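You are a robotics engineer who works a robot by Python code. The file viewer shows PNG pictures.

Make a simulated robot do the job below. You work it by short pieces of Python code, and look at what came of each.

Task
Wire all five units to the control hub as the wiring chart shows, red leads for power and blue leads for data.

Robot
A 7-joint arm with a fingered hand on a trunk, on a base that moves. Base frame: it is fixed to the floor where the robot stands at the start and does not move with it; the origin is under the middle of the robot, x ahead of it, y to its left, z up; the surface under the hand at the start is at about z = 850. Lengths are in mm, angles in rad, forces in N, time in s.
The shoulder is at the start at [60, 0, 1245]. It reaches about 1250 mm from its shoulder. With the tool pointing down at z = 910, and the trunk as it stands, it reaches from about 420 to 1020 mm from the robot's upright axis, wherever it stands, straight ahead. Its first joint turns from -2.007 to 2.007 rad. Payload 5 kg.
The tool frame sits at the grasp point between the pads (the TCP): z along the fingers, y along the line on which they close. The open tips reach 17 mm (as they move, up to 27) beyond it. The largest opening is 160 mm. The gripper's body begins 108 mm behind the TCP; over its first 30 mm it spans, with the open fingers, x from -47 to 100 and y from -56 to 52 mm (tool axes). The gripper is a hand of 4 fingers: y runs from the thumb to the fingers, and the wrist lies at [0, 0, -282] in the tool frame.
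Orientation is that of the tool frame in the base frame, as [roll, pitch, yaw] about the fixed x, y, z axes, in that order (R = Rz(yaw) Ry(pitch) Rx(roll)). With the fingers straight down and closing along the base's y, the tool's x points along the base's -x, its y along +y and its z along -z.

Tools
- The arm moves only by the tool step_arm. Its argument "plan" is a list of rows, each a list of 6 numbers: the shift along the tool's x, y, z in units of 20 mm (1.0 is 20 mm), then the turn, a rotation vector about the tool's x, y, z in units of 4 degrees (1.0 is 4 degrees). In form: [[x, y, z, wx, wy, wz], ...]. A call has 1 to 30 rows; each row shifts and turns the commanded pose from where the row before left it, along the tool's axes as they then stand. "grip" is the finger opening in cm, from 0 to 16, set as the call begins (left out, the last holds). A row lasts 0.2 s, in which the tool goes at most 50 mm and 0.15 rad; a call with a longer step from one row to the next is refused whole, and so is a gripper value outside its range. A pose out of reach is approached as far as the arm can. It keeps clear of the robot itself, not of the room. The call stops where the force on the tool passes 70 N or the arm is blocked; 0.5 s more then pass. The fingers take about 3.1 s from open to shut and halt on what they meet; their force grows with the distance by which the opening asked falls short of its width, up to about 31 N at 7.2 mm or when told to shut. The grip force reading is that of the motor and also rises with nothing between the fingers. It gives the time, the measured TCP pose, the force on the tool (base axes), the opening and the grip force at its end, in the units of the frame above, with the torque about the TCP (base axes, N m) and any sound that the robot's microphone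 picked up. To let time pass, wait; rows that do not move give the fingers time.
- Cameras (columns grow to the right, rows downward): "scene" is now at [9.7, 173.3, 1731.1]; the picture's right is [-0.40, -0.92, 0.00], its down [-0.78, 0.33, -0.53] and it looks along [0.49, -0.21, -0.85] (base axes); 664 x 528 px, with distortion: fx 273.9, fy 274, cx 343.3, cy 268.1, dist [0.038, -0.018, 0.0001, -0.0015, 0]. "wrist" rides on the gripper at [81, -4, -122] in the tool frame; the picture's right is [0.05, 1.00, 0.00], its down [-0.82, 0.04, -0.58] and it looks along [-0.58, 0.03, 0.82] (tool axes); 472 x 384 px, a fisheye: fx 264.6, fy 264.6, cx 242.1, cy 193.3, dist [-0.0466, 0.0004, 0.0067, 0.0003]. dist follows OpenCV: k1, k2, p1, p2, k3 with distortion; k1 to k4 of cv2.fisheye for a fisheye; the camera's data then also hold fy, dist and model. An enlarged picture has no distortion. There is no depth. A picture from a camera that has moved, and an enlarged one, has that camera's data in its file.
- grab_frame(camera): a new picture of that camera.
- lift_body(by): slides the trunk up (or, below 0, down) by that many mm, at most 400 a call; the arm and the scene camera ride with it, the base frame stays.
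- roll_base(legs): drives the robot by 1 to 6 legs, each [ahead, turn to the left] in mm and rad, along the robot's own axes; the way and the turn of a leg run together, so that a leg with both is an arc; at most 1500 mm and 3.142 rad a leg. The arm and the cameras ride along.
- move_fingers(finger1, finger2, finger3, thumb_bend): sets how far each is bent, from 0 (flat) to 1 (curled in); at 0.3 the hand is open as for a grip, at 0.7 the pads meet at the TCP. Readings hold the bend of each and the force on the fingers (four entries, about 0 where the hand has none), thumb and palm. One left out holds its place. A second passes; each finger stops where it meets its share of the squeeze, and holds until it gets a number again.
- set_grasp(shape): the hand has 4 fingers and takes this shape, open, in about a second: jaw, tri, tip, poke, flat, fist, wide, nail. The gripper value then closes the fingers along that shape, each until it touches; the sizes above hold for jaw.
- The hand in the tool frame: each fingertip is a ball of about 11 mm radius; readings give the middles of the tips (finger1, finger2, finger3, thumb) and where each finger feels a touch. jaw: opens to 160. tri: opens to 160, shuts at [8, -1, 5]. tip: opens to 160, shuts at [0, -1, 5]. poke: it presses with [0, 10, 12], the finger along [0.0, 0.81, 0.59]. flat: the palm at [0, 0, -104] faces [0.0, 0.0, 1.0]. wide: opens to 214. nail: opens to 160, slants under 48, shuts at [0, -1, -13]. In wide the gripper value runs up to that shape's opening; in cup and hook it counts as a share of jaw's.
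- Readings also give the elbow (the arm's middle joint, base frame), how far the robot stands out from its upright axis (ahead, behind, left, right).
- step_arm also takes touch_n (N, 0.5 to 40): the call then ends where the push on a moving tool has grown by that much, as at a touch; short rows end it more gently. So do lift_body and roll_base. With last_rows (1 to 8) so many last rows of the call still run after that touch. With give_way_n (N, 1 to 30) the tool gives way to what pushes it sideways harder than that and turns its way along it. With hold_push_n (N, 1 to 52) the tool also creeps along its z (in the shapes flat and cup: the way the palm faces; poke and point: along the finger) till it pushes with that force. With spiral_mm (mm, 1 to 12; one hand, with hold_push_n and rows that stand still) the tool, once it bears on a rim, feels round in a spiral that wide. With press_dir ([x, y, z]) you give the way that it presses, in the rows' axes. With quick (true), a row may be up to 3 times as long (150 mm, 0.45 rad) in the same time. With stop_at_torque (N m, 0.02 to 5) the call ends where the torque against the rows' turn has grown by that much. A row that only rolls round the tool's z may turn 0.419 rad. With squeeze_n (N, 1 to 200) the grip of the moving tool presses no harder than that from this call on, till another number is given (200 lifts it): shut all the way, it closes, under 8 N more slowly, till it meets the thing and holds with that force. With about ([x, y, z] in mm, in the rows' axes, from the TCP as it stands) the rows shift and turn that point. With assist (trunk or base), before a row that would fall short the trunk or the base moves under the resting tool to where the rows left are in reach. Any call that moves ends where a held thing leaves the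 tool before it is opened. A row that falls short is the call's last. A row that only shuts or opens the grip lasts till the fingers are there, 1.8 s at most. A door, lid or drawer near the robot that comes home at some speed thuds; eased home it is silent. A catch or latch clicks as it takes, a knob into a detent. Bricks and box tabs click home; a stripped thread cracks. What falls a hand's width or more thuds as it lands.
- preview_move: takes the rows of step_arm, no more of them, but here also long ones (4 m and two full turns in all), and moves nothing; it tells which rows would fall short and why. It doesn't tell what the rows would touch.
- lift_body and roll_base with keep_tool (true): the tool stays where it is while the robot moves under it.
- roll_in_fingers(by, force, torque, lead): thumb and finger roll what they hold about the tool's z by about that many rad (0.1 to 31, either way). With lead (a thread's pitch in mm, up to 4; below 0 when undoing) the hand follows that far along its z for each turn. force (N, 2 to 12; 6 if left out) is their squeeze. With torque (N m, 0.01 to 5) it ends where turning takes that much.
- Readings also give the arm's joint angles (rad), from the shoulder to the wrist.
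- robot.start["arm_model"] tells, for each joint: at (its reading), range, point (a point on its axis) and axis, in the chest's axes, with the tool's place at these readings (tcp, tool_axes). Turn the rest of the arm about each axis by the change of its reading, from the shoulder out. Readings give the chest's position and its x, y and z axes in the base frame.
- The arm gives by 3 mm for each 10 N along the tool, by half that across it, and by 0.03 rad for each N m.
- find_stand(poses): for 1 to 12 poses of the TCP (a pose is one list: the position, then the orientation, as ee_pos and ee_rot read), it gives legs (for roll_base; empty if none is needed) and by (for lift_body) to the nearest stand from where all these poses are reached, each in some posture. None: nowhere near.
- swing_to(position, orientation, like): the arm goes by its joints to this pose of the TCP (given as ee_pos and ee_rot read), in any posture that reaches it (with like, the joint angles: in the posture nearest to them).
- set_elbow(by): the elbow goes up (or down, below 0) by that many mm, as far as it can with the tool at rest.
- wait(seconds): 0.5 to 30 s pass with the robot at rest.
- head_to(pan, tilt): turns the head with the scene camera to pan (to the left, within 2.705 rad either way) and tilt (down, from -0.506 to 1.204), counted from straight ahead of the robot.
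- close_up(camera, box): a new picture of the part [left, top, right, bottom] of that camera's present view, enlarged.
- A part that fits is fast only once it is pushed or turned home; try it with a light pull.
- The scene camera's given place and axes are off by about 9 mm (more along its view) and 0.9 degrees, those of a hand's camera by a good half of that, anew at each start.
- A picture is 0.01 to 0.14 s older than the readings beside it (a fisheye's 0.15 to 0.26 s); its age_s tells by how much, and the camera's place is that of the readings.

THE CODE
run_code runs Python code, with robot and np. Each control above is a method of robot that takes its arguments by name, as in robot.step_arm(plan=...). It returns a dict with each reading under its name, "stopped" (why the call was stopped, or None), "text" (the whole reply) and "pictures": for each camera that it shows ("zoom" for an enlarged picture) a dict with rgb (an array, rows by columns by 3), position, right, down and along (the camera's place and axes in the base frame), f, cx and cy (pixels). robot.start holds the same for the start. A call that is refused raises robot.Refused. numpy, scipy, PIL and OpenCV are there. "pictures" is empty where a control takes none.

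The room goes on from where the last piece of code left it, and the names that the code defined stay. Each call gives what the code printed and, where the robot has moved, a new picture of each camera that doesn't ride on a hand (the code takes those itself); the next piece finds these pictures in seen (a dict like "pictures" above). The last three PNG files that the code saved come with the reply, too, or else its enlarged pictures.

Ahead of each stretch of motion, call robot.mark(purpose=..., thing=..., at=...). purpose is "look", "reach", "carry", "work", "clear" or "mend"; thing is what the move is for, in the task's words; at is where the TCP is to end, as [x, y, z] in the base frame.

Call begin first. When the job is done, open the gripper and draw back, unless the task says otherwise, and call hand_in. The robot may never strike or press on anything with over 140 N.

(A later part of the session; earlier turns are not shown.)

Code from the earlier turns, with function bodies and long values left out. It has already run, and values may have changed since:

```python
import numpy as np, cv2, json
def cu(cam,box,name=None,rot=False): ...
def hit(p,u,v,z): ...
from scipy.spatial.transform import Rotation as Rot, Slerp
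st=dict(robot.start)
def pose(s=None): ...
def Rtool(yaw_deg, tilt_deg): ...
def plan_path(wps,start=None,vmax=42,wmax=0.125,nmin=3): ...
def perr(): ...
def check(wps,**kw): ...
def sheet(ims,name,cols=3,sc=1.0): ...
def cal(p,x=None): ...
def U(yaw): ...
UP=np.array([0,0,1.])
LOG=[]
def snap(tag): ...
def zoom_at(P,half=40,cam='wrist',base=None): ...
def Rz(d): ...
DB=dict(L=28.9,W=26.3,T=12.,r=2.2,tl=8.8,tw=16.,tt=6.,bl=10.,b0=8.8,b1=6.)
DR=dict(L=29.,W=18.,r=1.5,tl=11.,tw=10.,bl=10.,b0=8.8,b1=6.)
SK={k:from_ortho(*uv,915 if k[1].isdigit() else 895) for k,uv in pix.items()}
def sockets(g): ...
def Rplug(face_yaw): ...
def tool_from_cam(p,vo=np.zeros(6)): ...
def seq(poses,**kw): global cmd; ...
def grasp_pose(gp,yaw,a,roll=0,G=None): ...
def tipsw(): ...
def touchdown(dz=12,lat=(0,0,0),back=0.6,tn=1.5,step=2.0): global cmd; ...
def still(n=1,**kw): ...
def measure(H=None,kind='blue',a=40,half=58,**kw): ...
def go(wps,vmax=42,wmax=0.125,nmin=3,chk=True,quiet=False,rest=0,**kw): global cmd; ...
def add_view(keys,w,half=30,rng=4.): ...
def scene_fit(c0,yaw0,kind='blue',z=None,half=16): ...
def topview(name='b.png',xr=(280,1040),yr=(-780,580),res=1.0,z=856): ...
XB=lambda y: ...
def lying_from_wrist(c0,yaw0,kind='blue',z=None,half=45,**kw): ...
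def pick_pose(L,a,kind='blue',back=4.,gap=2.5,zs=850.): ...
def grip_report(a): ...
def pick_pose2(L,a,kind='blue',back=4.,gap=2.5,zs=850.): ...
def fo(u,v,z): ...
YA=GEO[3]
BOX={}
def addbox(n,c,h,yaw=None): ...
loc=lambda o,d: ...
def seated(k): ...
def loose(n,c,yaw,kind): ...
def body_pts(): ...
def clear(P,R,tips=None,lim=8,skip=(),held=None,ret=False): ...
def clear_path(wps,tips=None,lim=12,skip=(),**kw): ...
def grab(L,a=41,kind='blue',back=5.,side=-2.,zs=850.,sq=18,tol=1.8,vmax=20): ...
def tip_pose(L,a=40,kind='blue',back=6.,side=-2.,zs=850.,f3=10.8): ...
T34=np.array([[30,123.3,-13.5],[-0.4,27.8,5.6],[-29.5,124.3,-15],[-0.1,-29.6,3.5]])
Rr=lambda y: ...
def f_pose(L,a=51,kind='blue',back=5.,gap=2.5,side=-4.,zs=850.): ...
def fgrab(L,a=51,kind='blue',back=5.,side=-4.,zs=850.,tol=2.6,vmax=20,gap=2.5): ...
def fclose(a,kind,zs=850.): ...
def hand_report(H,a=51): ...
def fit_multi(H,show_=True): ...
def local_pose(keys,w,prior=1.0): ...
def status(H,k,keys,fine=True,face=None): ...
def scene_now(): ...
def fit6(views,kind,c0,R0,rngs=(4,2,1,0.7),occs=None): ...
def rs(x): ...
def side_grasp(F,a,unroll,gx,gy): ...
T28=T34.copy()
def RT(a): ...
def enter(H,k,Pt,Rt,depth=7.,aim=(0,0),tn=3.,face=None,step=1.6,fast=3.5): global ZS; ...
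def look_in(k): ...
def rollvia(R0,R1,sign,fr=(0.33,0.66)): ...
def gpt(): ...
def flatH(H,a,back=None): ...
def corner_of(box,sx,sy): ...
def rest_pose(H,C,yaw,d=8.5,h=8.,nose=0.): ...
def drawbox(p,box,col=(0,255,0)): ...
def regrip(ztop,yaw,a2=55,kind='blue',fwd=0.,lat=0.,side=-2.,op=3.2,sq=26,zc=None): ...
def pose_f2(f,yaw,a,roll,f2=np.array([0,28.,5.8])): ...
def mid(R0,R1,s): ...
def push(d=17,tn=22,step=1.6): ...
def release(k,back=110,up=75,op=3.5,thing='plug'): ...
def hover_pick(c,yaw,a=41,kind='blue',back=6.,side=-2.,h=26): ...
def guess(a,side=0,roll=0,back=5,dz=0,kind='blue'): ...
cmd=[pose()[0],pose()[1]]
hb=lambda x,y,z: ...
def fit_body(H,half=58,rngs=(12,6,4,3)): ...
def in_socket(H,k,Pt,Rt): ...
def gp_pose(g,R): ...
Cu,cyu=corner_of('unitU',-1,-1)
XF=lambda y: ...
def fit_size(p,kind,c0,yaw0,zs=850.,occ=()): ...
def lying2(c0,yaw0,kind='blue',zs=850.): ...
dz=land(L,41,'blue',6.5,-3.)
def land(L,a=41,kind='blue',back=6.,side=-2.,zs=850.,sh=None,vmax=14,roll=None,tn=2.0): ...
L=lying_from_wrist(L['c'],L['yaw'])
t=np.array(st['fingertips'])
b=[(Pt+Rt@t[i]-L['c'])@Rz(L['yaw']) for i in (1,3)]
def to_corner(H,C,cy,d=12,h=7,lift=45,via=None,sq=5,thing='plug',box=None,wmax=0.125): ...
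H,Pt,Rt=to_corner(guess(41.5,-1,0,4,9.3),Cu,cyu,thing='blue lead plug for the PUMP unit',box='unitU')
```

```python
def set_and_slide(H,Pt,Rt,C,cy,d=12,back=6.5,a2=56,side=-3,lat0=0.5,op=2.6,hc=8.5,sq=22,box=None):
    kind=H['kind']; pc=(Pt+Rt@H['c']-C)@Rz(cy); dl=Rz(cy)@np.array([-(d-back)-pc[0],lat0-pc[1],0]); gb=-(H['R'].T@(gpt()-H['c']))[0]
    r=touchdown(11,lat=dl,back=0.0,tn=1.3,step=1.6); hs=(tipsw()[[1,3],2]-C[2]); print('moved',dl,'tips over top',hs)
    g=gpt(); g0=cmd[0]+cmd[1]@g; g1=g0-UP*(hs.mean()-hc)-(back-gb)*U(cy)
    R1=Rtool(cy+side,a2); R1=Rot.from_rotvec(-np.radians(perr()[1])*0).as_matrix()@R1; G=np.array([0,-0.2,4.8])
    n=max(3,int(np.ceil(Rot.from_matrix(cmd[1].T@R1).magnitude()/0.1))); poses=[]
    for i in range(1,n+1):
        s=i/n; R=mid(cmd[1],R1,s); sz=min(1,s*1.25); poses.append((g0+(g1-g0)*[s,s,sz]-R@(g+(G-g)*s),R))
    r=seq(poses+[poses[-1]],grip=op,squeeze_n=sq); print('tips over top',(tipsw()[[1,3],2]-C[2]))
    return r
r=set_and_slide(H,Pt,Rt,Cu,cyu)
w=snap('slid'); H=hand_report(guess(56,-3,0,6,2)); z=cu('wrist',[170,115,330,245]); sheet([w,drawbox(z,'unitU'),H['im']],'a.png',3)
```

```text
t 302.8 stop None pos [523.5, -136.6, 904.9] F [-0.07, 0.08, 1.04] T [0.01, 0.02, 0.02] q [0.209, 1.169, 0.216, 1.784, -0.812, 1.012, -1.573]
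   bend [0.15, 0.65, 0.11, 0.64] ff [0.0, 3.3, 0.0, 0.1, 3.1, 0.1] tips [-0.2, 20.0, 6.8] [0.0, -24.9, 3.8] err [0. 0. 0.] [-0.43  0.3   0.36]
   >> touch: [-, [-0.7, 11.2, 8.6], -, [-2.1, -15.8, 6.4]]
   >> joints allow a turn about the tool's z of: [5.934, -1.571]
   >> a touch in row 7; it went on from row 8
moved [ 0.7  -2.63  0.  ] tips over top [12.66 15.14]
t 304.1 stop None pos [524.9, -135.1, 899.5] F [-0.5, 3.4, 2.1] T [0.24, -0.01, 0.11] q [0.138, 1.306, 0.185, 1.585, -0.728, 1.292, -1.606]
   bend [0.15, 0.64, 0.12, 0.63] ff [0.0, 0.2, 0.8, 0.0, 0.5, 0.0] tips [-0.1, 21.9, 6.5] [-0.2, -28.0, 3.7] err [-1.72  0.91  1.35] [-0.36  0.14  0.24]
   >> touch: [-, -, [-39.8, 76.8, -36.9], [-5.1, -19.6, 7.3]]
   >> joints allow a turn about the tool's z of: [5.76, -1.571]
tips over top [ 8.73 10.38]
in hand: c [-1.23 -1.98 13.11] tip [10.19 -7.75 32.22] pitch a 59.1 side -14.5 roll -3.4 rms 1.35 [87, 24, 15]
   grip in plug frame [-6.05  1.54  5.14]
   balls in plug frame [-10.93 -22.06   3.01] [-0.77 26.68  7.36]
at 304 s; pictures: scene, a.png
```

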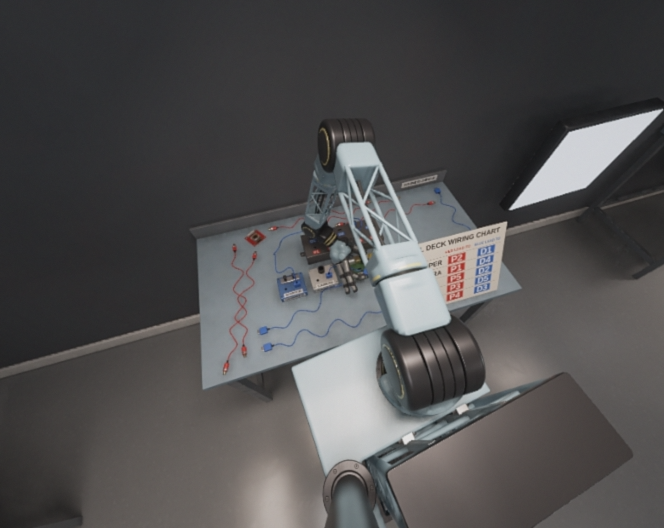

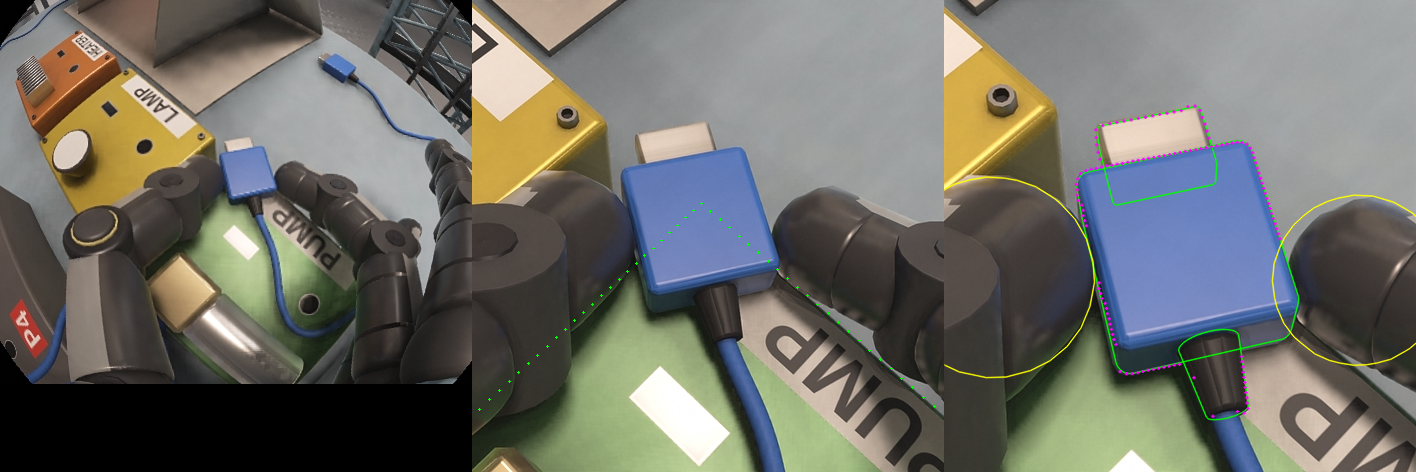

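```python
r=still(1,grip=0,squeeze_n=22); grip_report(56)
H=hand_report(H); sheet([snap('closed'),H['im']],'a.png',2)
```

```text
t 305.2 stop None pos [525.2, -135.6, 898.6] F [-0.06, 0.34, 0.98] T [0.0, -0.01, 0.05] q [0.138, 1.306, 0.185, 1.585, -0.728, 1.292, -1.604]
   bend [0.04, 0.66, 0.03, 0.64] ff [0.1, 11.6, 0.0, 0.0, 11.5, 0.0] tips [0.5, 18.9, 6.1] [-0.3, -25.0, 5.1] err [-1.42  0.41  0.45] [-0.51  0.03  0.3 ]
   >> touch: [-, [-0.5, 12.2, 5.1], -, [1.0, -15.3, 6.0]]
   >> joints allow a turn about the tool's z of: [5.76, -1.571]
contacts/tilt [([-0.5, 12.2, 5.1], 1.9), ([1.0, -15.3, 6.0], -3.0)] forces 11.6 11.5 span 43.9
in hand: c [-0.78 -1.43 12.77] tip [10.61 -7.25 31.88] pitch a 59.2 side -14.6 roll -0.5 rms 1.07 [68, 25, 7]
   grip in plug frame [-5.31  2.19  4.45]
   balls in plug frame [-10.04 -18.43   4.35] [-0.17 24.36  4.56]
at 305 s; pictures: scene, a.png
```

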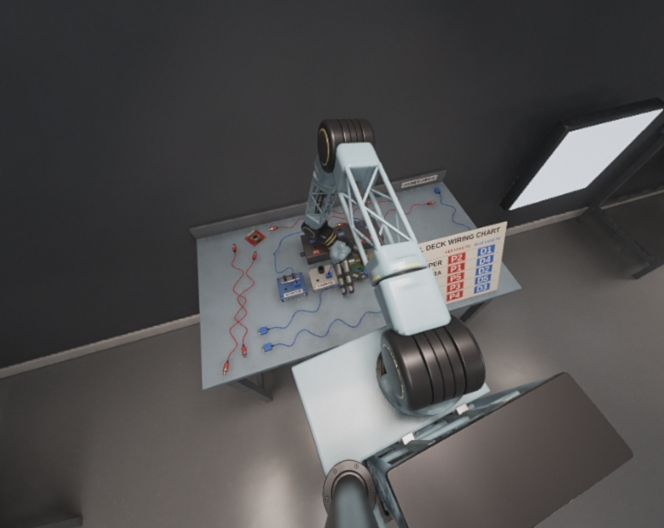

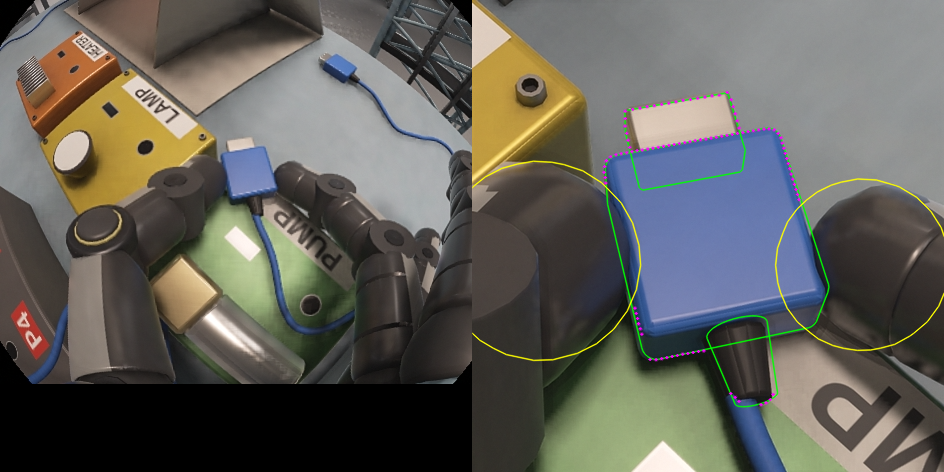

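```python
Hf=fit_multi(H); H=Hf
print(BOX['chart'])
CH0=np.array([438,-212,1122.]); 
TD=np.array(st['fingertips']); TD[0]=[30,95,4]; TD[2]=[-30,95,4]
def lean_pose(H,tip,face,lx=0,ly=0):
    """plug top leans by lx toward hub +x, ly toward hub +y (deg)"""
    Rl=Rot.from_rotvec(np.radians(lx)*U(YA+90)-np.radians(ly)*U(YA)).as_matrix(); R=Rl@Rplug(face)@H['R'].T; return np.array(tip)-R@H['tip'],R
for lx,ly in ((0,0),(0,3),(0,5),(-3,4)):
    Pn,Rn=lean_pose(H,SK['Ud']-9*UP,YA+180,lx,ly); Wc=Pn+Rn@[0,0,-282]; print(lx,ly,Wc,np.linalg.norm(Wc-CH0),clear(Pn,Rn,TD,lim=40,skip=('unitU','motor','unitL','table','unitC')))
for l in LOG[-14:]: print(l['tag'],np.round(l['pose'][0]))
```

```text
fine: c [-0.93 -1.66 12.63] tip [11.4  -7.19 31.25] a 56.5 side -13.9 roll -0.4 med 0.15 grip [-4.81  2.58  4.76]
(array([ 341.54, -411.28,  987.  ]), array([  5.  , 210.  , 154.13]), array([[ 0.87,  0.11,  0.48],
       [-0.09,  0.99, -0.05],
       [-0.48,  0.  ,  0.88]]))
0 0 [ 381.14 -160.03 1139.39] 78.97317986316938 {'palm/chart': 35.0, 'wrist/chart': 8.5, 'f1/plugCd': 23.8, 'f3/plugCd': 31.9}
0 3 [ 382.63 -146.35 1141.96] 88.17382010374236 {'palm/chart': 39.3, 'wrist/chart': 19.9, 'f1/plugCd': 22.5, 'f3/plugCd': 26.8}
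0 5 [ 383.62 -137.17 1143.28] 94.91748176455602 {'wrist/chart': 27.7, 'f1/plugCd': 21.8, 'f3/plugCd': 23.6}
-3 4 [ 369.62 -140.61 1133.73] 99.54678590441812 {'palm/chart': 39.1, 'wrist/chart': 26.7, 'f1/plugCd': 23.4, 'f3/plugCd': 24.5}
ins D4 [ 764. -189.  958.]
x [ 766. -188.  938.]
x [ 766. -188.  938.]
x [ 767. -190.  930.]
after D4 [ 792. -191. 1086.]
lying [ 413. -143.  901.]
lying [ 413. -143.  901.]
x [ 413. -143.  901.]
lying [ 413. -143.  901.]
lying [ 410. -145.  870.]
B3r closed [ 408. -144.  870.]
corner hover [ 520. -134.  912.]
slid [ 525. -135.  900.]
closed [ 525. -136.  899.]
at 305 s; pictures: 871_zoom.png, 872_zoom.png
```

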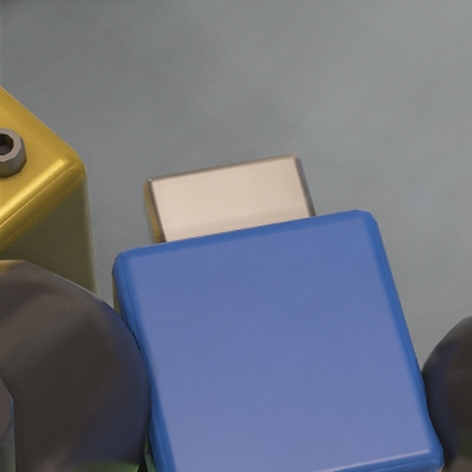

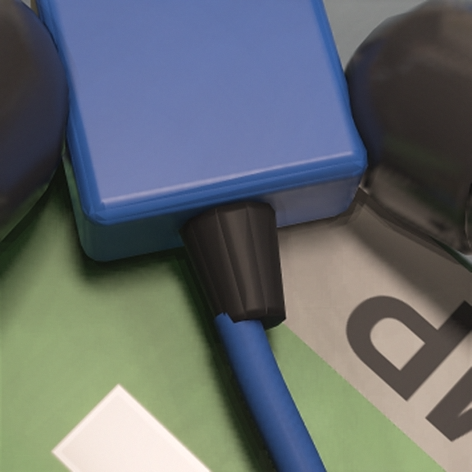

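```python
Pn,Rn=lean_pose(H,SK['Ud']+14*UP,YA+180,0,4); R0=cmd[1]
wps=[(cmd[0]+[2,2,26],mid(R0,Rn,0.15)),(Pn+[-6,0,10],mid(R0,Rn,0.7)),(Pn,Rn)]
print(check(wps),clear_path(wps,TD,lim=35,skip=('unitU','motor','unitL','table','unitC')),clear_path(wps,TD,lim=6))
robot.mark(purpose='carry',thing='blue lead plug to the PUMP data socket',at=[float(v) for v in Pn])
r=go(wps,rest=2); grip_report(56); H,Pt,Rt=status(H,'Ud',['Ud','Up','Lp','Ld'])
def drum_clear(P=None,R=None,shift=(0,0,0)):
    P,R=pose() if P is None else (P,R); Wc=P+R@[0,0,-282]+shift; ax=np.cross(Wc-np.array(st['elbow']),R[:,2]); ax/=np.linalg.norm(ax)
    e1=np.cross(ax,UP); e1/=np.linalg.norm(e1); e2=np.cross(ax,e1); th=np.linspace(0,6.28,24)
    pts=np.array([Wc+ax*s+40*(np.cos(t)*e1+np.sin(t)*e2) for s in np.linspace(-57,57,7) for t in th]); c,h,Rb=BOX['chart']; q=np.abs((pts-c)@Rb)-h
    return round(float(np.linalg.norm(np.maximum(q,0),axis=1).min()),1)
print('drum to chart',drum_clear(),drum_clear(shift=(0,0,-23)),st['elbow'])
```

```text
every row is in reach {'palm/hub': (27.8, '1/16'), 'f3/plugCd': (15.7, '10/16'), 'wrist/chart': (28.3, '15/16'), 'f1/plugCd': (22.6, '16/16')} {'f2/unitU': (2.5, '1/16'), 'f3/unitU': (1.1, '1/16'), 'thumb/unitU': (4.2, '1/16'), 'thumb/motor': (5.1, '1/16')}
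t 309.2 stop None pos [541.2, -120.4, 935.1] F [-0.1, 0.48, -0.21] T [-0.01, 0.02, -0.01] q [0.124, 1.047, -0.264, 2.426, -0.492, -0.983, -1.182]
   bend [0.28, 0.66, 0.28, 0.64] ff [0.0, 10.0, 0.0, 0.0, 10.1, 0.0] tips [0.5, 18.9, 6.1] [-0.3, -25.0, 5.1] err [-1.38 -0.74  0.98] [-0.57  0.23  0.1 ]
   >> touch: [-, [-0.8, 10.5, 4.6], -, [1.1, -15.6, 6.3]]
   >> joints allow a turn about the tool's z of: [5.411, -2.967]
contacts/tilt [([-0.8, 10.5, 4.6], -3.9), ([1.1, -15.6, 6.3], 1.4)] forces 10.0 10.1 span 43.9
in hand: c [-0.56 -2.19 11.55] tip [11.93 -6.23 30.43] pitch a 56.5 side -10.1 roll -1.1 rms 0.62 [75, 24, 26]
   grip in plug frame [-4.51  0.79  3.85]
fine: c [-0.5  -2.19 11.44] tip [11.6  -6.17 30.59] a 57.7 side -10.0 roll -1.3 med 0.55 grip [-4.4   1.56  3.66]
Ud [-0.5  -1.39  0.  ] 0.21 60 2.4 True
Up [-0.59 -1.87  0.  ] 0.23 60 2.18 True
Lp [-0.29 -0.71  0.  ] 0.24 60 2.5 True
Ld [-0.29 -0.3   0.  ] 0.23 60 2.5 True
TIP-SOCKET (hub axes) [-2.05  1.63 16.13] axis deg [ 1.21 -0.71] face 174.6 true-cmd [-1.39  1.2   1.52]
drum to chart 27.5 19.0 [507.6, -66.6, 1608.9]
at 309 s; pictures: scene, a.png
```

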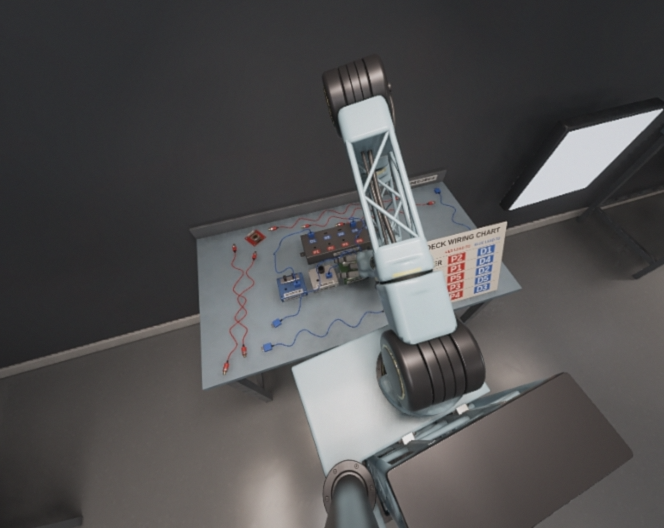

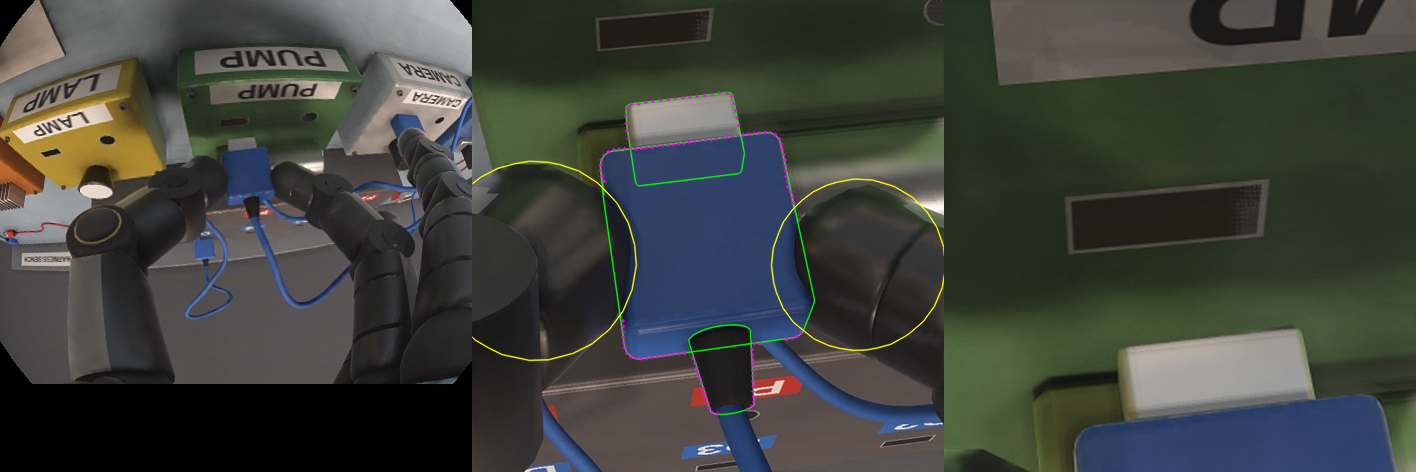

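```python
robot.mark(purpose='work',thing='blue lead plug into the PUMP data socket',at=[float(v) for v in cmd[0]-UP*25])
r=enter(H,'Ud',Pt,Rt,depth=8.,aim=(0.4,0),tn=6.,fast=4.5); grip_report(58)
dep=ZS-r['ee_pos'][2]
if dep>2.6: r=push(17,24); grip_report(58)
look_in('Ud')
```

```text
t 311.7 stop stopped in row 10: the force on the tool changed by as much as was asked; the commanded pose now lies on the row's line, as far along as the tool got pos [544.5, -120.6, 917.3] F [-0.3, 1.1, 1.1] T [-0.02, -0.01, 0.04] q [0.134, 1.082, -0.253, 2.393, -0.494, -0.976, -1.164]
   bend [0.27, 0.67, 0.27, 0.64] ff [0.0, 18.5, 0.1, 0.0, 17.5, 0.1] tips [0.1, 16.8, 5.9] [-0.5, -22.7, 3.0] err [0. 0. 0.] [-0.56 -0.21  0.28]
   >> touch: [-, [-0.6, 9.3, 4.8], -, [0.2, -15.7, 3.9]]
   >> joints allow a turn about the tool's z of: [5.236, -2.967]
   >> stopped in row 10: the force on the tool changed by as much as was asked; the commanded pose now lies on the row's line, as far along as the tool got
depth about 1.8
contacts/tilt [([-0.6, 9.3, 4.8], 0.2), ([0.2, -15.7, 3.9], -0.9)] forces 18.5 17.5 span 39.5
at 312 s; pictures: scene, a.png
```

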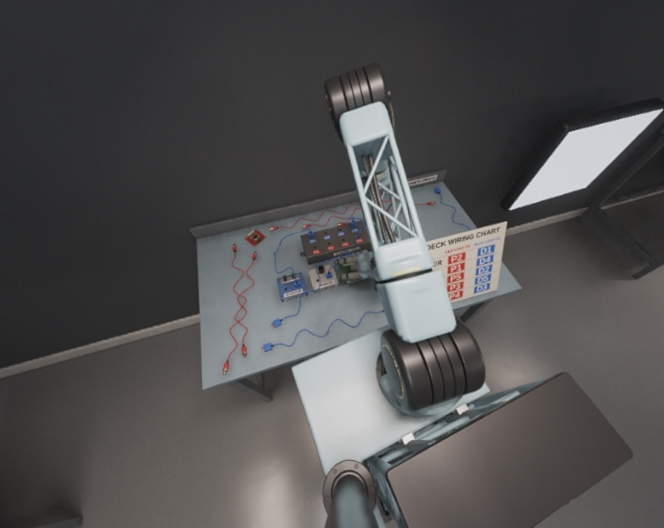

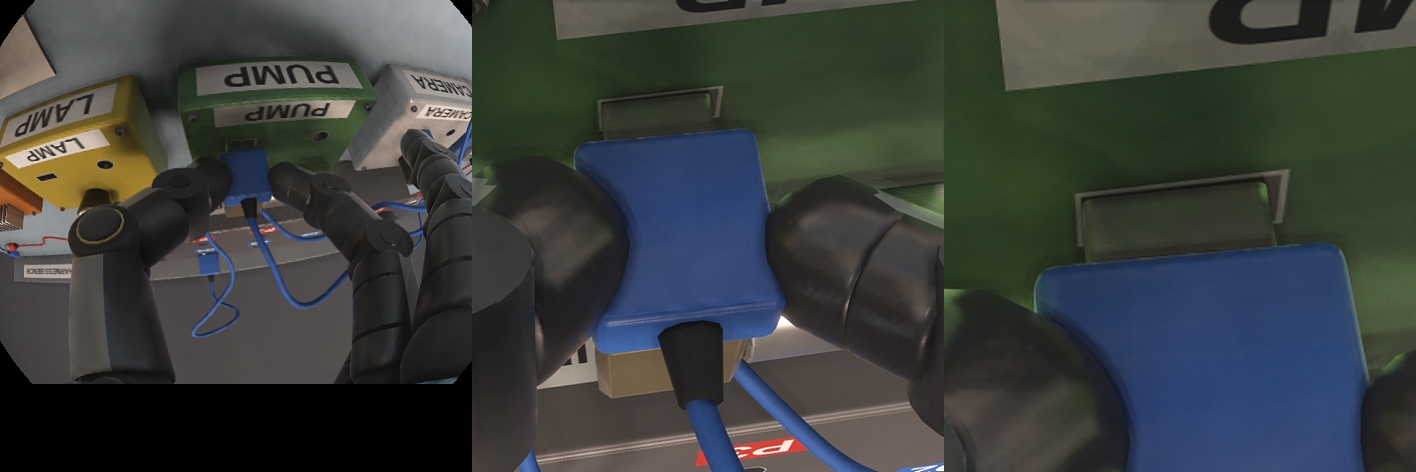

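```python
w=snap('x'); H2=fit_body(H); Pt,Rt,_=local_pose(['Up','Lp','Ld'],w); in_socket(H2,'Ud',Pt,Rt); z=zoom_at(SK['Ud']+2*UP,20,base=cal(w)); sheet([H2['im'],z],'a.png',2)
```

```text
body: c [-0.68 -3.38 10.21] a 59.4 side -8.9 roll -0.2 rms 0.37 balls [ -6.38 -19.44   2.78] [-3.07 20.02  3.9 ]
Up [-0.7   0.23  0.  ] 0.3 60 2.23 True
Lp [-0.66  0.68  0.  ] 0.19 60 2.5 True
Ld [-0.8   0.95  0.  ] 0.19 60 2.5 True
tip [ 0.52 -0.6  -1.34] axis [2.23 1.11] face 172.6 balls [array([-2.99, 18.33, 28.3 ]), array([ -4.82, -21.03,  24.15])]
at 312 s; pictures: a.png
```

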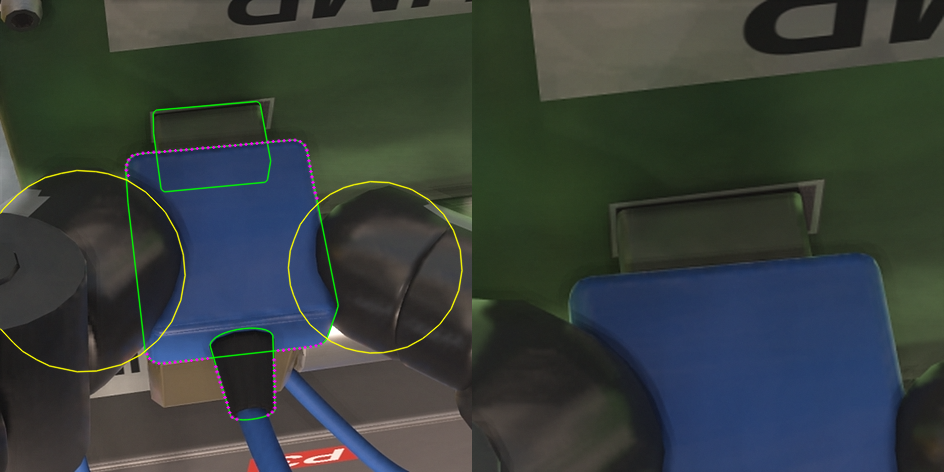

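```python
cmd[0]=cmd[0].copy(); P0=cmd[0]+hb(-0.3,0.7,0); z0=pose()[0][2]
r=seq([(P0-UP*x,cmd[1]) for x in np.r_[0,np.arange(1.2,20,1.7)]],touch_n=23); grip_report(58); print(z0-r['ee_pos'][2]); look_in('Ud')
```

```text
t 314.7 stop stopped in row 12: the force on the tool changed by as much as was asked; the commanded pose now lies on the row's line, as far along as the tool got pos [543.5, -121.3, 910.0] F [2.0, 1.9, 4.3] T [-0.05, -0.06, 0.03] q [0.131, 1.101, -0.255, 2.384, -0.485, -0.986, -1.171]
   bend [0.27, 0.67, 0.27, 0.65] ff [0.0, 21.4, 0.1, 0.1, 21.3, 0.0] tips [-0.2, 18.2, 5.8] [0.1, -21.1, 2.7] err [0. 0. 0.] [-0.92 -0.24  0.47]
   >> touch: [-, [-1.0, 10.9, 5.5], -, [0.7, -15.7, 4.9]]
   >> joints allow a turn about the tool's z of: [5.236, -2.967]
   >> heard: snap
   >> stopped in row 12: the force on the tool changed by as much as was asked; the commanded pose now lies on the row's line, as far along as the tool got
contacts/tilt [([-1.0, 10.9, 5.5], 4.3), ([0.7, -15.7, 4.9], 12.1)] forces 21.4 21.3 span 39.3
7.2999999999999545
at 315 s; pictures: scene, a.png
```

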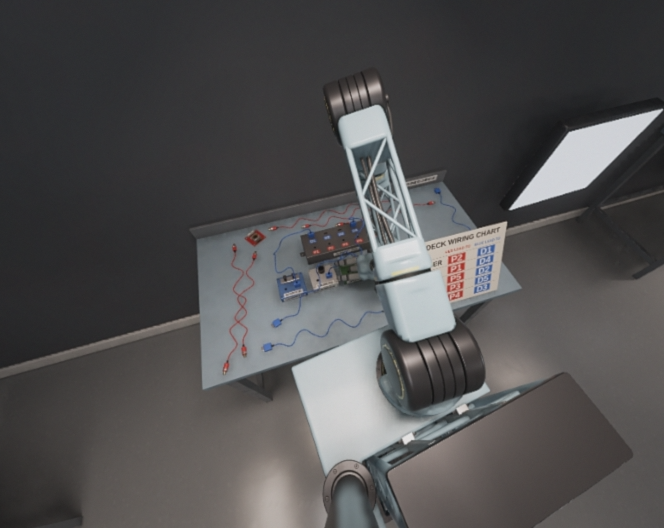

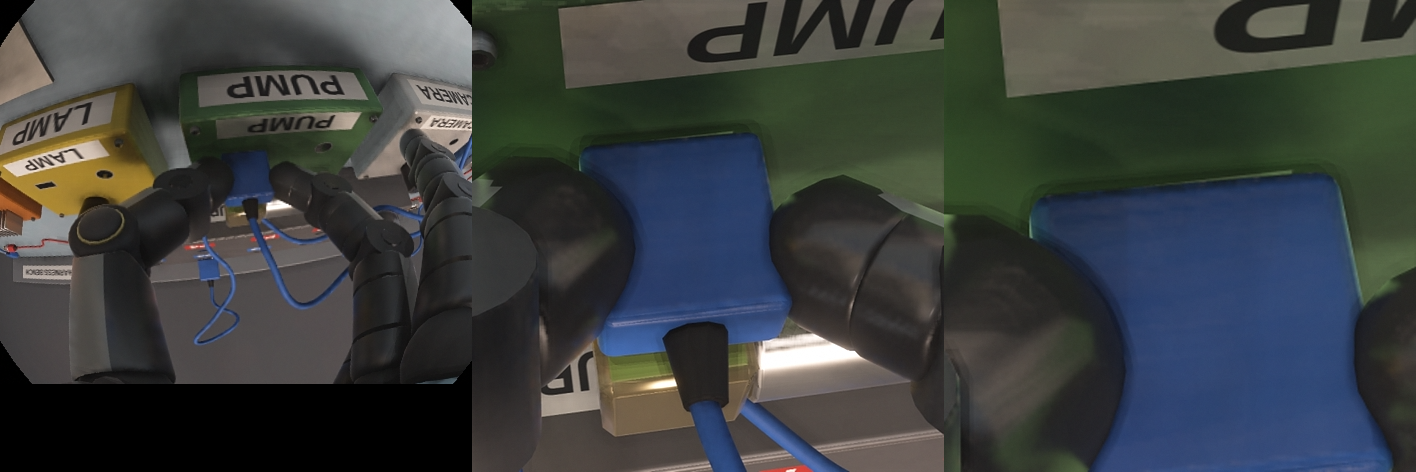

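```python
P0=cmd[0].copy(); R=cmd[1]; R1=Rtool(YA+178,-14); Pe=P0+hb(-82,18,52)
wps=[(P0+hb(-24,0,18),mid(R,R1,0.2)),(Pe,R1)]
print(check(wps),clear_path(wps,T34,lim=28,skip=('unitU','motor','unitL','table','unitC')))
robot.mark(purpose='clear',thing='blue lead plug in the PUMP data socket',at=[float(v) for v in Pe])
path=[(P0+UP*1.2,R),(P0+UP*1.5,R)]+plan_path(wps,start=(P0+UP*1.5,R),vmax=28)
r=seq(path+[path[-1]],grip=3.5); seated('Ud')
w=snap('after Ud'); z=zoom_at(SK['Ud']+8*UP,30,base=cal(w)); z2=cu('scene',[235,230,385,360]); sheet([w,z,z2],'a.png',3)
```

```text
every row is in reach {}
t 316.6 stop None pos [464.4, -94.8, 960.7] F [-0.2, -0.2, 0.0] T [0.02, 0.01, 0.01] q [-0.063, 0.874, -0.3, 2.512, -0.443, -0.511, -1.122]
   bend [0.02, 0.61, 0.01, 0.61] ff [0.0, 0.0, 0.0, 0.0, 0.1, 0.0] tips [0.1, 27.6, 6.4] [-0.1, -30.7, 4.6] err [ 0.48 -0.25 -1.3 ] [-0.63  0.17  0.38]
   >> joints allow a turn about the tool's z of: [6.283, -2.967]
at 317 s; pictures: scene, a.png
```

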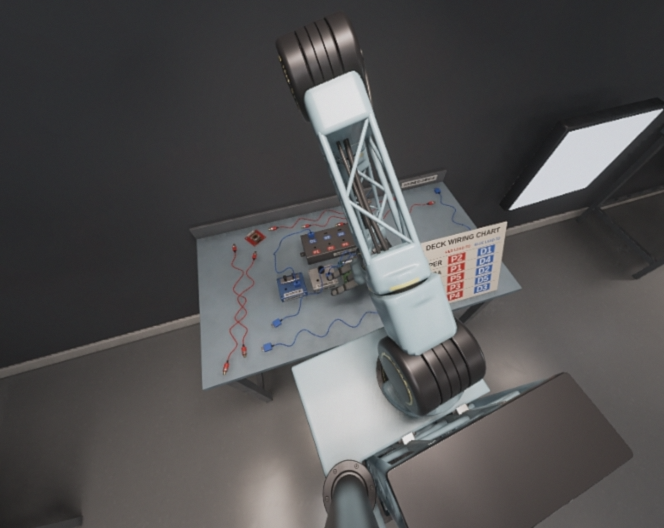

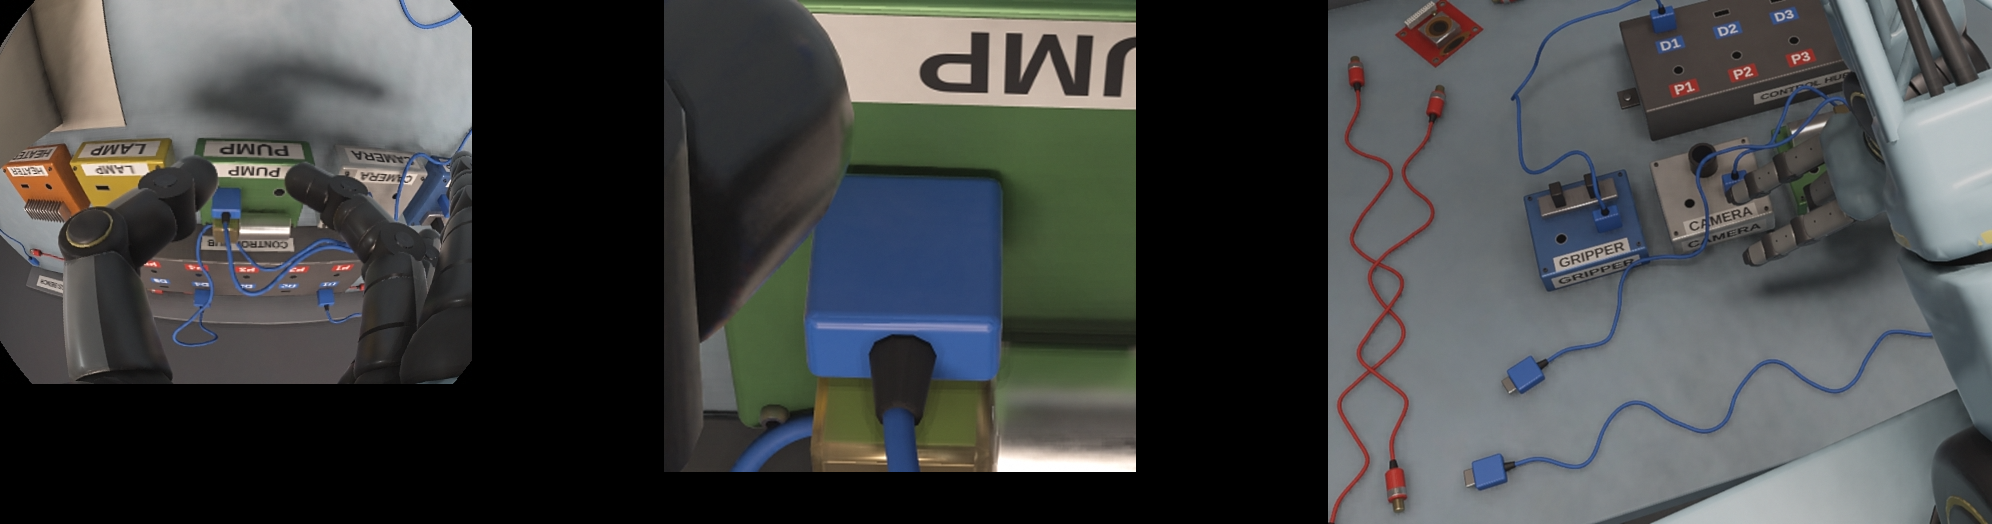

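```python
S=scene_now(); c0=hit(S,235+(1524-1328)/4.43,230+373/4.03,856.6); c0=hit(S,276.5,323,856.6); print(c0)
Ls,zz=scene_fit(np.ravel(c0),110); sheet([Ls['im']],'a.png',1); BOX.pop('looseB3l',None)
P1,R1=hover_pick(Ls['c'],Ls['yaw'],41,back=6.5,side=-2)
wps=[(np.array([450,90,965.]),mid(cmd[1],R1,0.45)),(P1+[0,-15,25],mid(cmd[1],R1,0.95)),(P1,R1)]
print(check(wps),clear_path(wps,T34,lim=15))
Cg,cyg=corner_of('unitG',-1,1); Cg[2]=887.; print(Cg,cyg)
for dy in (0,-15,-30):
  for a2 in (50,56):
    Pr,Rr_=grasp_pose(Cg-12*U(cyg)+9*UP,cyg+dy-2,a2,0,np.array([0,0,4.8])); print(dy,a2,clear(Pr,Rr_,T28,lim=12))
print(clear(*hover_pick(Ls['c'],Ls['yaw'],41,back=6.5,side=-2,h=0),T34,lim=15,skip=('table',)))
```

```text
[473.22 274.48 856.6 ]
blue [472.61 273.01 856.6 ] 102.6 0.49 127
every row is in reach {'f3/unitG': (12.0, '14/14')}
[552.   227.86 887.  ] 128.8016407465439
0 50 {'f2/unitG': 1.8, 'thumb/unitG': 1.8}
0 56 {'f2/unitG': 1.9, 'thumb/unitG': 1.7, 'f2/post2': 8.2, 'thumb/plugGd': 4.9}
-15 50 {'f2/unitG': -1.3, 'thumb/unitG': 5.1, 'f3/post1': 10.0, 'f2/post2': 2.7, 'f2/plate': 8.3}
-15 56 {'f2/unitG': -1.2, 'thumb/unitG': 5.0, 'f3/post1': 5.4, 'f2/post2': -2.9, 'f2/plate': 5.7}
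-30 50 {'f2/unitG': -2.1, 'thumb/unitG': 7.3, 'f3/post1': -1.8, 'f2/post2': -8.4, 'f2/plate': 4.9}
-30 56 {'f2/unitG': -2.1, 'f3/unitG': 9.9, 'thumb/unitG': 7.2, 'f2/post1': 6.4, 'f3/post1': -3.1, 'f2/post2': -10.6, 'f2/plate': 3.6, 'f3/plate': 9.0}
{'f3/unitG': -8.0}
at 317 s; pictures: scene, a.png
```

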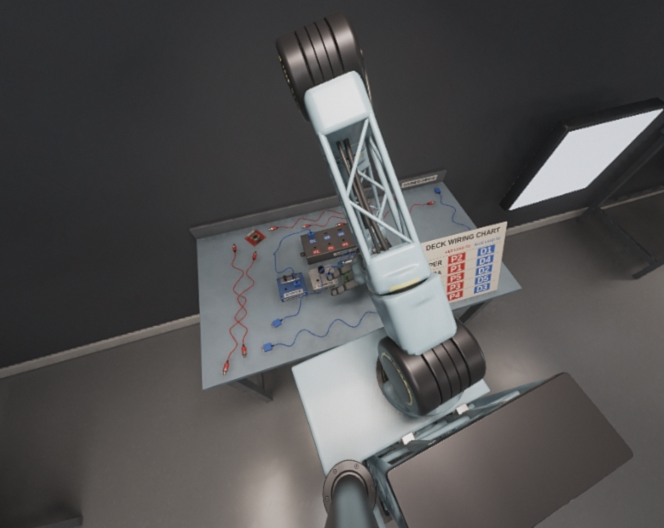

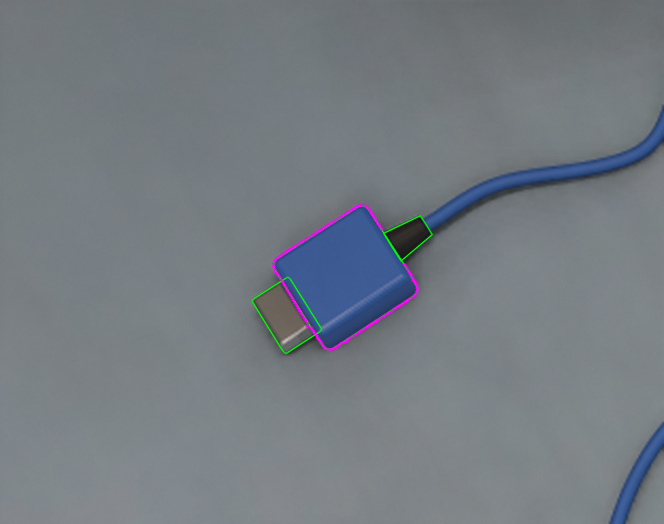

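```python
for a in (41,34,28,20,12):
    for side in (-2,4):
        Pg,Rg=tip_pose(dict(c=Ls['c'],yaw=Ls['yaw'],off=np.zeros(3)),a,'blue',6.5,side,850.); TDh=T28.copy(); TDh[0]=[30,110,-4]; TDh[2]=[-30,110,-4]
        print(a,side,clear(Pg,Rg,T34,lim=15,skip=('table',)),clear(Pg,Rg,TDh,lim=15,skip=('table',)))
```

```text
41 -2 {'f3/unitG': -9.1} {'f3/unitG': -11.8}
41 4 {'f3/unitG': -3.1} {'f3/unitG': -6.2}
34 -2 {'f3/unitG': -3.7} {'f3/unitG': -6.0}
34 4 {'f3/unitG': 3.9} {'f3/unitG': 0.6}
28 -2 {'f3/unitG': 2.7} {'f3/unitG': -0.8}
28 4 {'f3/unitG': 10.6} {'f3/unitG': 6.9}
20 -2 {'f3/unitG': 10.2} {'f3/unitG': 6.3}
20 4 {} {'f3/unitG': 14.8}
12 -2 {} {'f3/unitG': 12.6}
12 4 {} {}
at 317 s; pictures: none, as the robot has not moved
```

```python
P1,R1=hover_pick(Ls['c'],Ls['yaw'],20,back=6.5,side=-1)
wps=[(np.array([450,90,965.]),mid(cmd[1],R1,0.45)),(P1+[-3,-20,30],mid(cmd[1],R1,0.95)),(P1,R1)]
print(check(wps),clear_path(wps,T34,lim=15))
robot.mark(purpose='reach',thing='free plug of the PUMP blue lead',at=[float(v) for v in P1])
r=go(wps,rest=2)
L=lying_from_wrist(Ls['c'],Ls['yaw'],'blue'); sheet([L['w'],L['im']],'a.png',2)
def light_pick(L,a,back=6.5,side=-2.,kind='blue',sq=6,**kw):
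    dz=land(L,a,kind,back,side,**kw)
    if dz is None or dz>2.8: print('NOT CLOSED'); return None
    r=still(1,grip=0,squeeze_n=sq); grip_report(a); print((tipsw()-[0,0,850])[:,2],r['opening'])
    H=measure(guess(a,side,0,back-1,9 if kind=='blue' else 6,kind)); sheet([snap('closed'),H['im']],'a.png',2); return H
if L['rms']<0.9: H=light_pick(L,20,7,-1.)
```

```text
every row is in reach {}
t 319.7 stop None pos [473.0, 263.7, 894.9] F [0.09, 0.4, -0.42] T [0.01, 0.0, -0.02] q [0.012, 1.077, 0.408, 2.185, 0.213, -0.08, -0.23]
   bend [0.01, 0.61, 0.01, 0.61] ff [0.0, 0.1, 0.1, 0.1, 0.0, 0.0] tips [0.1, 27.6, 6.4] [-0.1, -30.7, 4.6] err [-1.87  0.53 -6.56] [-0.53  0.27  0.29]
   >> joints allow a turn about the tool's z of: [4.712, -4.887]
blue [473.01 271.58 856.59] 102.6 rms 0.74 129 cam-cmd [-2.41  0.55 -5.71] read-cmd [-1.87  0.53 -6.56]
clearance {}
t 320.6 stop None pos [476.1, 261.7, 873.5] F [-0.4, 0.2, -0.7] T [-0.01, 0.04, 0.0] q [0.016, 1.124, 0.401, 2.155, 0.199, -0.093, -0.239]
   bend [0.01, 0.61, 0.01, 0.61] ff [0.1, 0.1, 0.0, 0.0, 0.1, 0.1] tips [0.1, 27.6, 6.4] [-0.1, -30.7, 4.6] err [-1.61 -1.08 -6.38] [-0.63  0.46  0.35]
   >> joints allow a turn about the tool's z of: [4.712, -4.887]
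t 322.2 stop None pos [477.3, 261.3, 870.5] F [0.7, -0.6, 0.2] T [0.0, 0.05, -0.02] q [0.014, 1.133, 0.4, 2.15, 0.197, -0.096, -0.239]
   bend [0.01, 0.61, 0.01, 0.61] ff [0.0, 0.0, 0.0, 0.0, 0.7, 0.0] tips [0.1, 27.6, 6.4] [0.6, -30.0, 4.1] err [0. 0. 0.] [-0.56  0.41  0.27]
   >> touch: [-, -, -, [-8.2, -33.7, 18.7]]
   >> joints allow a turn about the tool's z of: [4.712, -4.887]
   >> a touch in row 4; it went on from row 7
height over plan 0.7 [44.8  14.52 24.55 16.82]
t 323.7 stop None pos [477.1, 261.4, 870.6] F [-0.01, -0.02, 0.69] T [0.0, 0.0, 0.0] q [0.014, 1.133, 0.4, 2.15, 0.197, -0.096, -0.239]
   bend [0.12, 0.65, 0.12, 0.64] ff [0.0, 3.3, 0.0, 0.0, 3.4, 0.0] tips [-0.1, 19.9, 6.6] [-0.1, -25.6, 3.6] err [-0.2  0.1  0.1] [-0.56  0.41  0.27]
   >> touch: [-, [0.1, 11.2, 6.6], -, [-1.5, -15.1, 8.4]]
   >> joints allow a turn about the tool's z of: [4.712, -4.887]
contacts/tilt [([0.1, 11.2, 6.6], -0.4), ([-1.5, -15.1, 8.4], 25.4)] forces 3.3 3.4 span 45.5
[35.39 14.36 15.98 17.16] 22.4
in hand: c [ 2.96 -0.82 19.  ] tip [24.62 -1.1  26.73] pitch a 19.6 side -0.7 roll -3.0 rms 1.42 [83, 26, 32]
   grip in plug frame [-7.54  0.71 12.12]
at 324 s; pictures: scene, a.png
```

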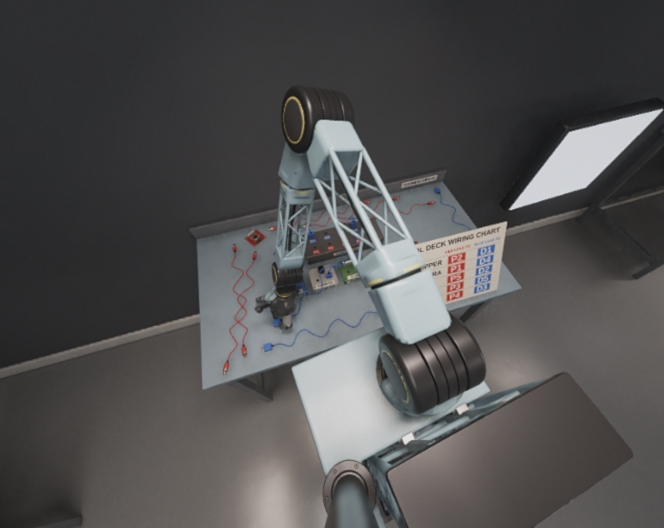

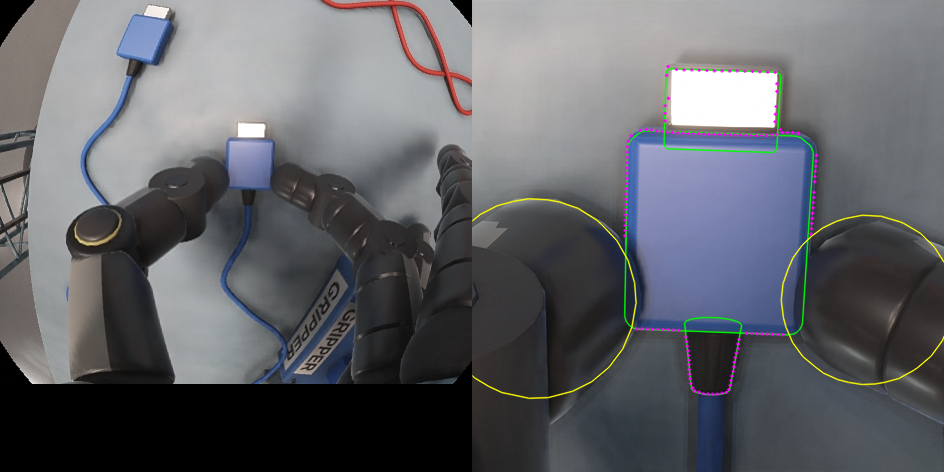

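```python
def set_and_slide(H,Pt,Rt,C,cy,d=12,back=6.5,a2=56,side=-3,lat0=0.5,op=2.45,hc=8.5,sq=22,dyaw=0):
    kind=H['kind']; pc=(Pt+Rt@H['c']-C)@Rz(cy); dl=Rz(cy)@np.array([-(d-back)-pc[0],lat0-pc[1],0]); gb=-(H['R'].T@(gpt()-H['c']))[0]
    r=touchdown(12,lat=dl,back=0.0,tn=1.3,step=1.7); hs=(tipsw()[[1,3],2]-C[2]); print('moved',dl,'tips over top',hs)
    g=gpt(); g0=cmd[0]+cmd[1]@g; g1=g0-UP*(hs.mean()-hc)-(back-gb)*U(cy)
    R1=Rtool(cy+side+dyaw,a2); G=np.array([0,-0.2,4.8])
    n=max(3,int(np.ceil(Rot.from_matrix(cmd[1].T@R1).magnitude()/0.13))); poses=[]
    for i in range(1,n+1):
        s=i/n; R=mid(cmd[1],R1,s); sz=min(1,i/2.4); poses.append((g0+(g1-g0)*[s,s,sz]-R@(g+(G-g)*s),R))
    robot.mark(purpose='reach',thing='the same plug, by its middle',at=[float(v) for v in poses[-1][0]])
    r=seq(poses+[poses[-1]],grip=op,squeeze_n=sq); print('tips over top',(tipsw()[[1,3],2]-C[2]))
    return r
H,Pt,Rt=to_corner(guess(20,-1,0,7.3,10),Cg,cyg,thing='free plug of the PUMP blue lead',box='unitG',sq=6)
```

```text
{}
t 326.0 stop None pos [561.1, 218.7, 915.8] F [0.13, -0.08, -0.02] T [-0.04, 0.0, -0.02] q [0.042, 1.051, 0.353, 1.93, -0.028, 0.365, -0.466]
   bend [0.17, 0.65, 0.17, 0.64] ff [0.0, 3.1, 0.0, 0.0, 3.0, 0.1] tips [-1.1, 20.0, 6.6] [0.5, -24.3, 3.9] err [-0.98  0.3   0.37] [-0.74  0.29  0.04]
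   >> touch: [-, [-0.2, 12.5, 8.0], -, [-0.6, -14.4, 8.1]]
   >> joints allow a turn about the tool's z of: [4.538, -3.491]
contacts/tilt [([-0.2, 12.5, 8.0], 6.9), ([-0.6, -14.4, 8.1], 24.3)] forces 3.1 3.0 span 44.3
in hand: c [ 3.69 -0.43 18.64] tip [25.38 -0.56 26.27] pitch a 19.4 side -0.3 roll -3.5 rms 1.41 [79, 24, 32]
   grip in plug frame [-8.2   0.27 11.34]
true-cmd [-1.3   0.25  1.53] grip [-11.19   0.23  24.92] plug [-2.99 -0.58 13.62]
at 326 s; pictures: scene, a.png
```

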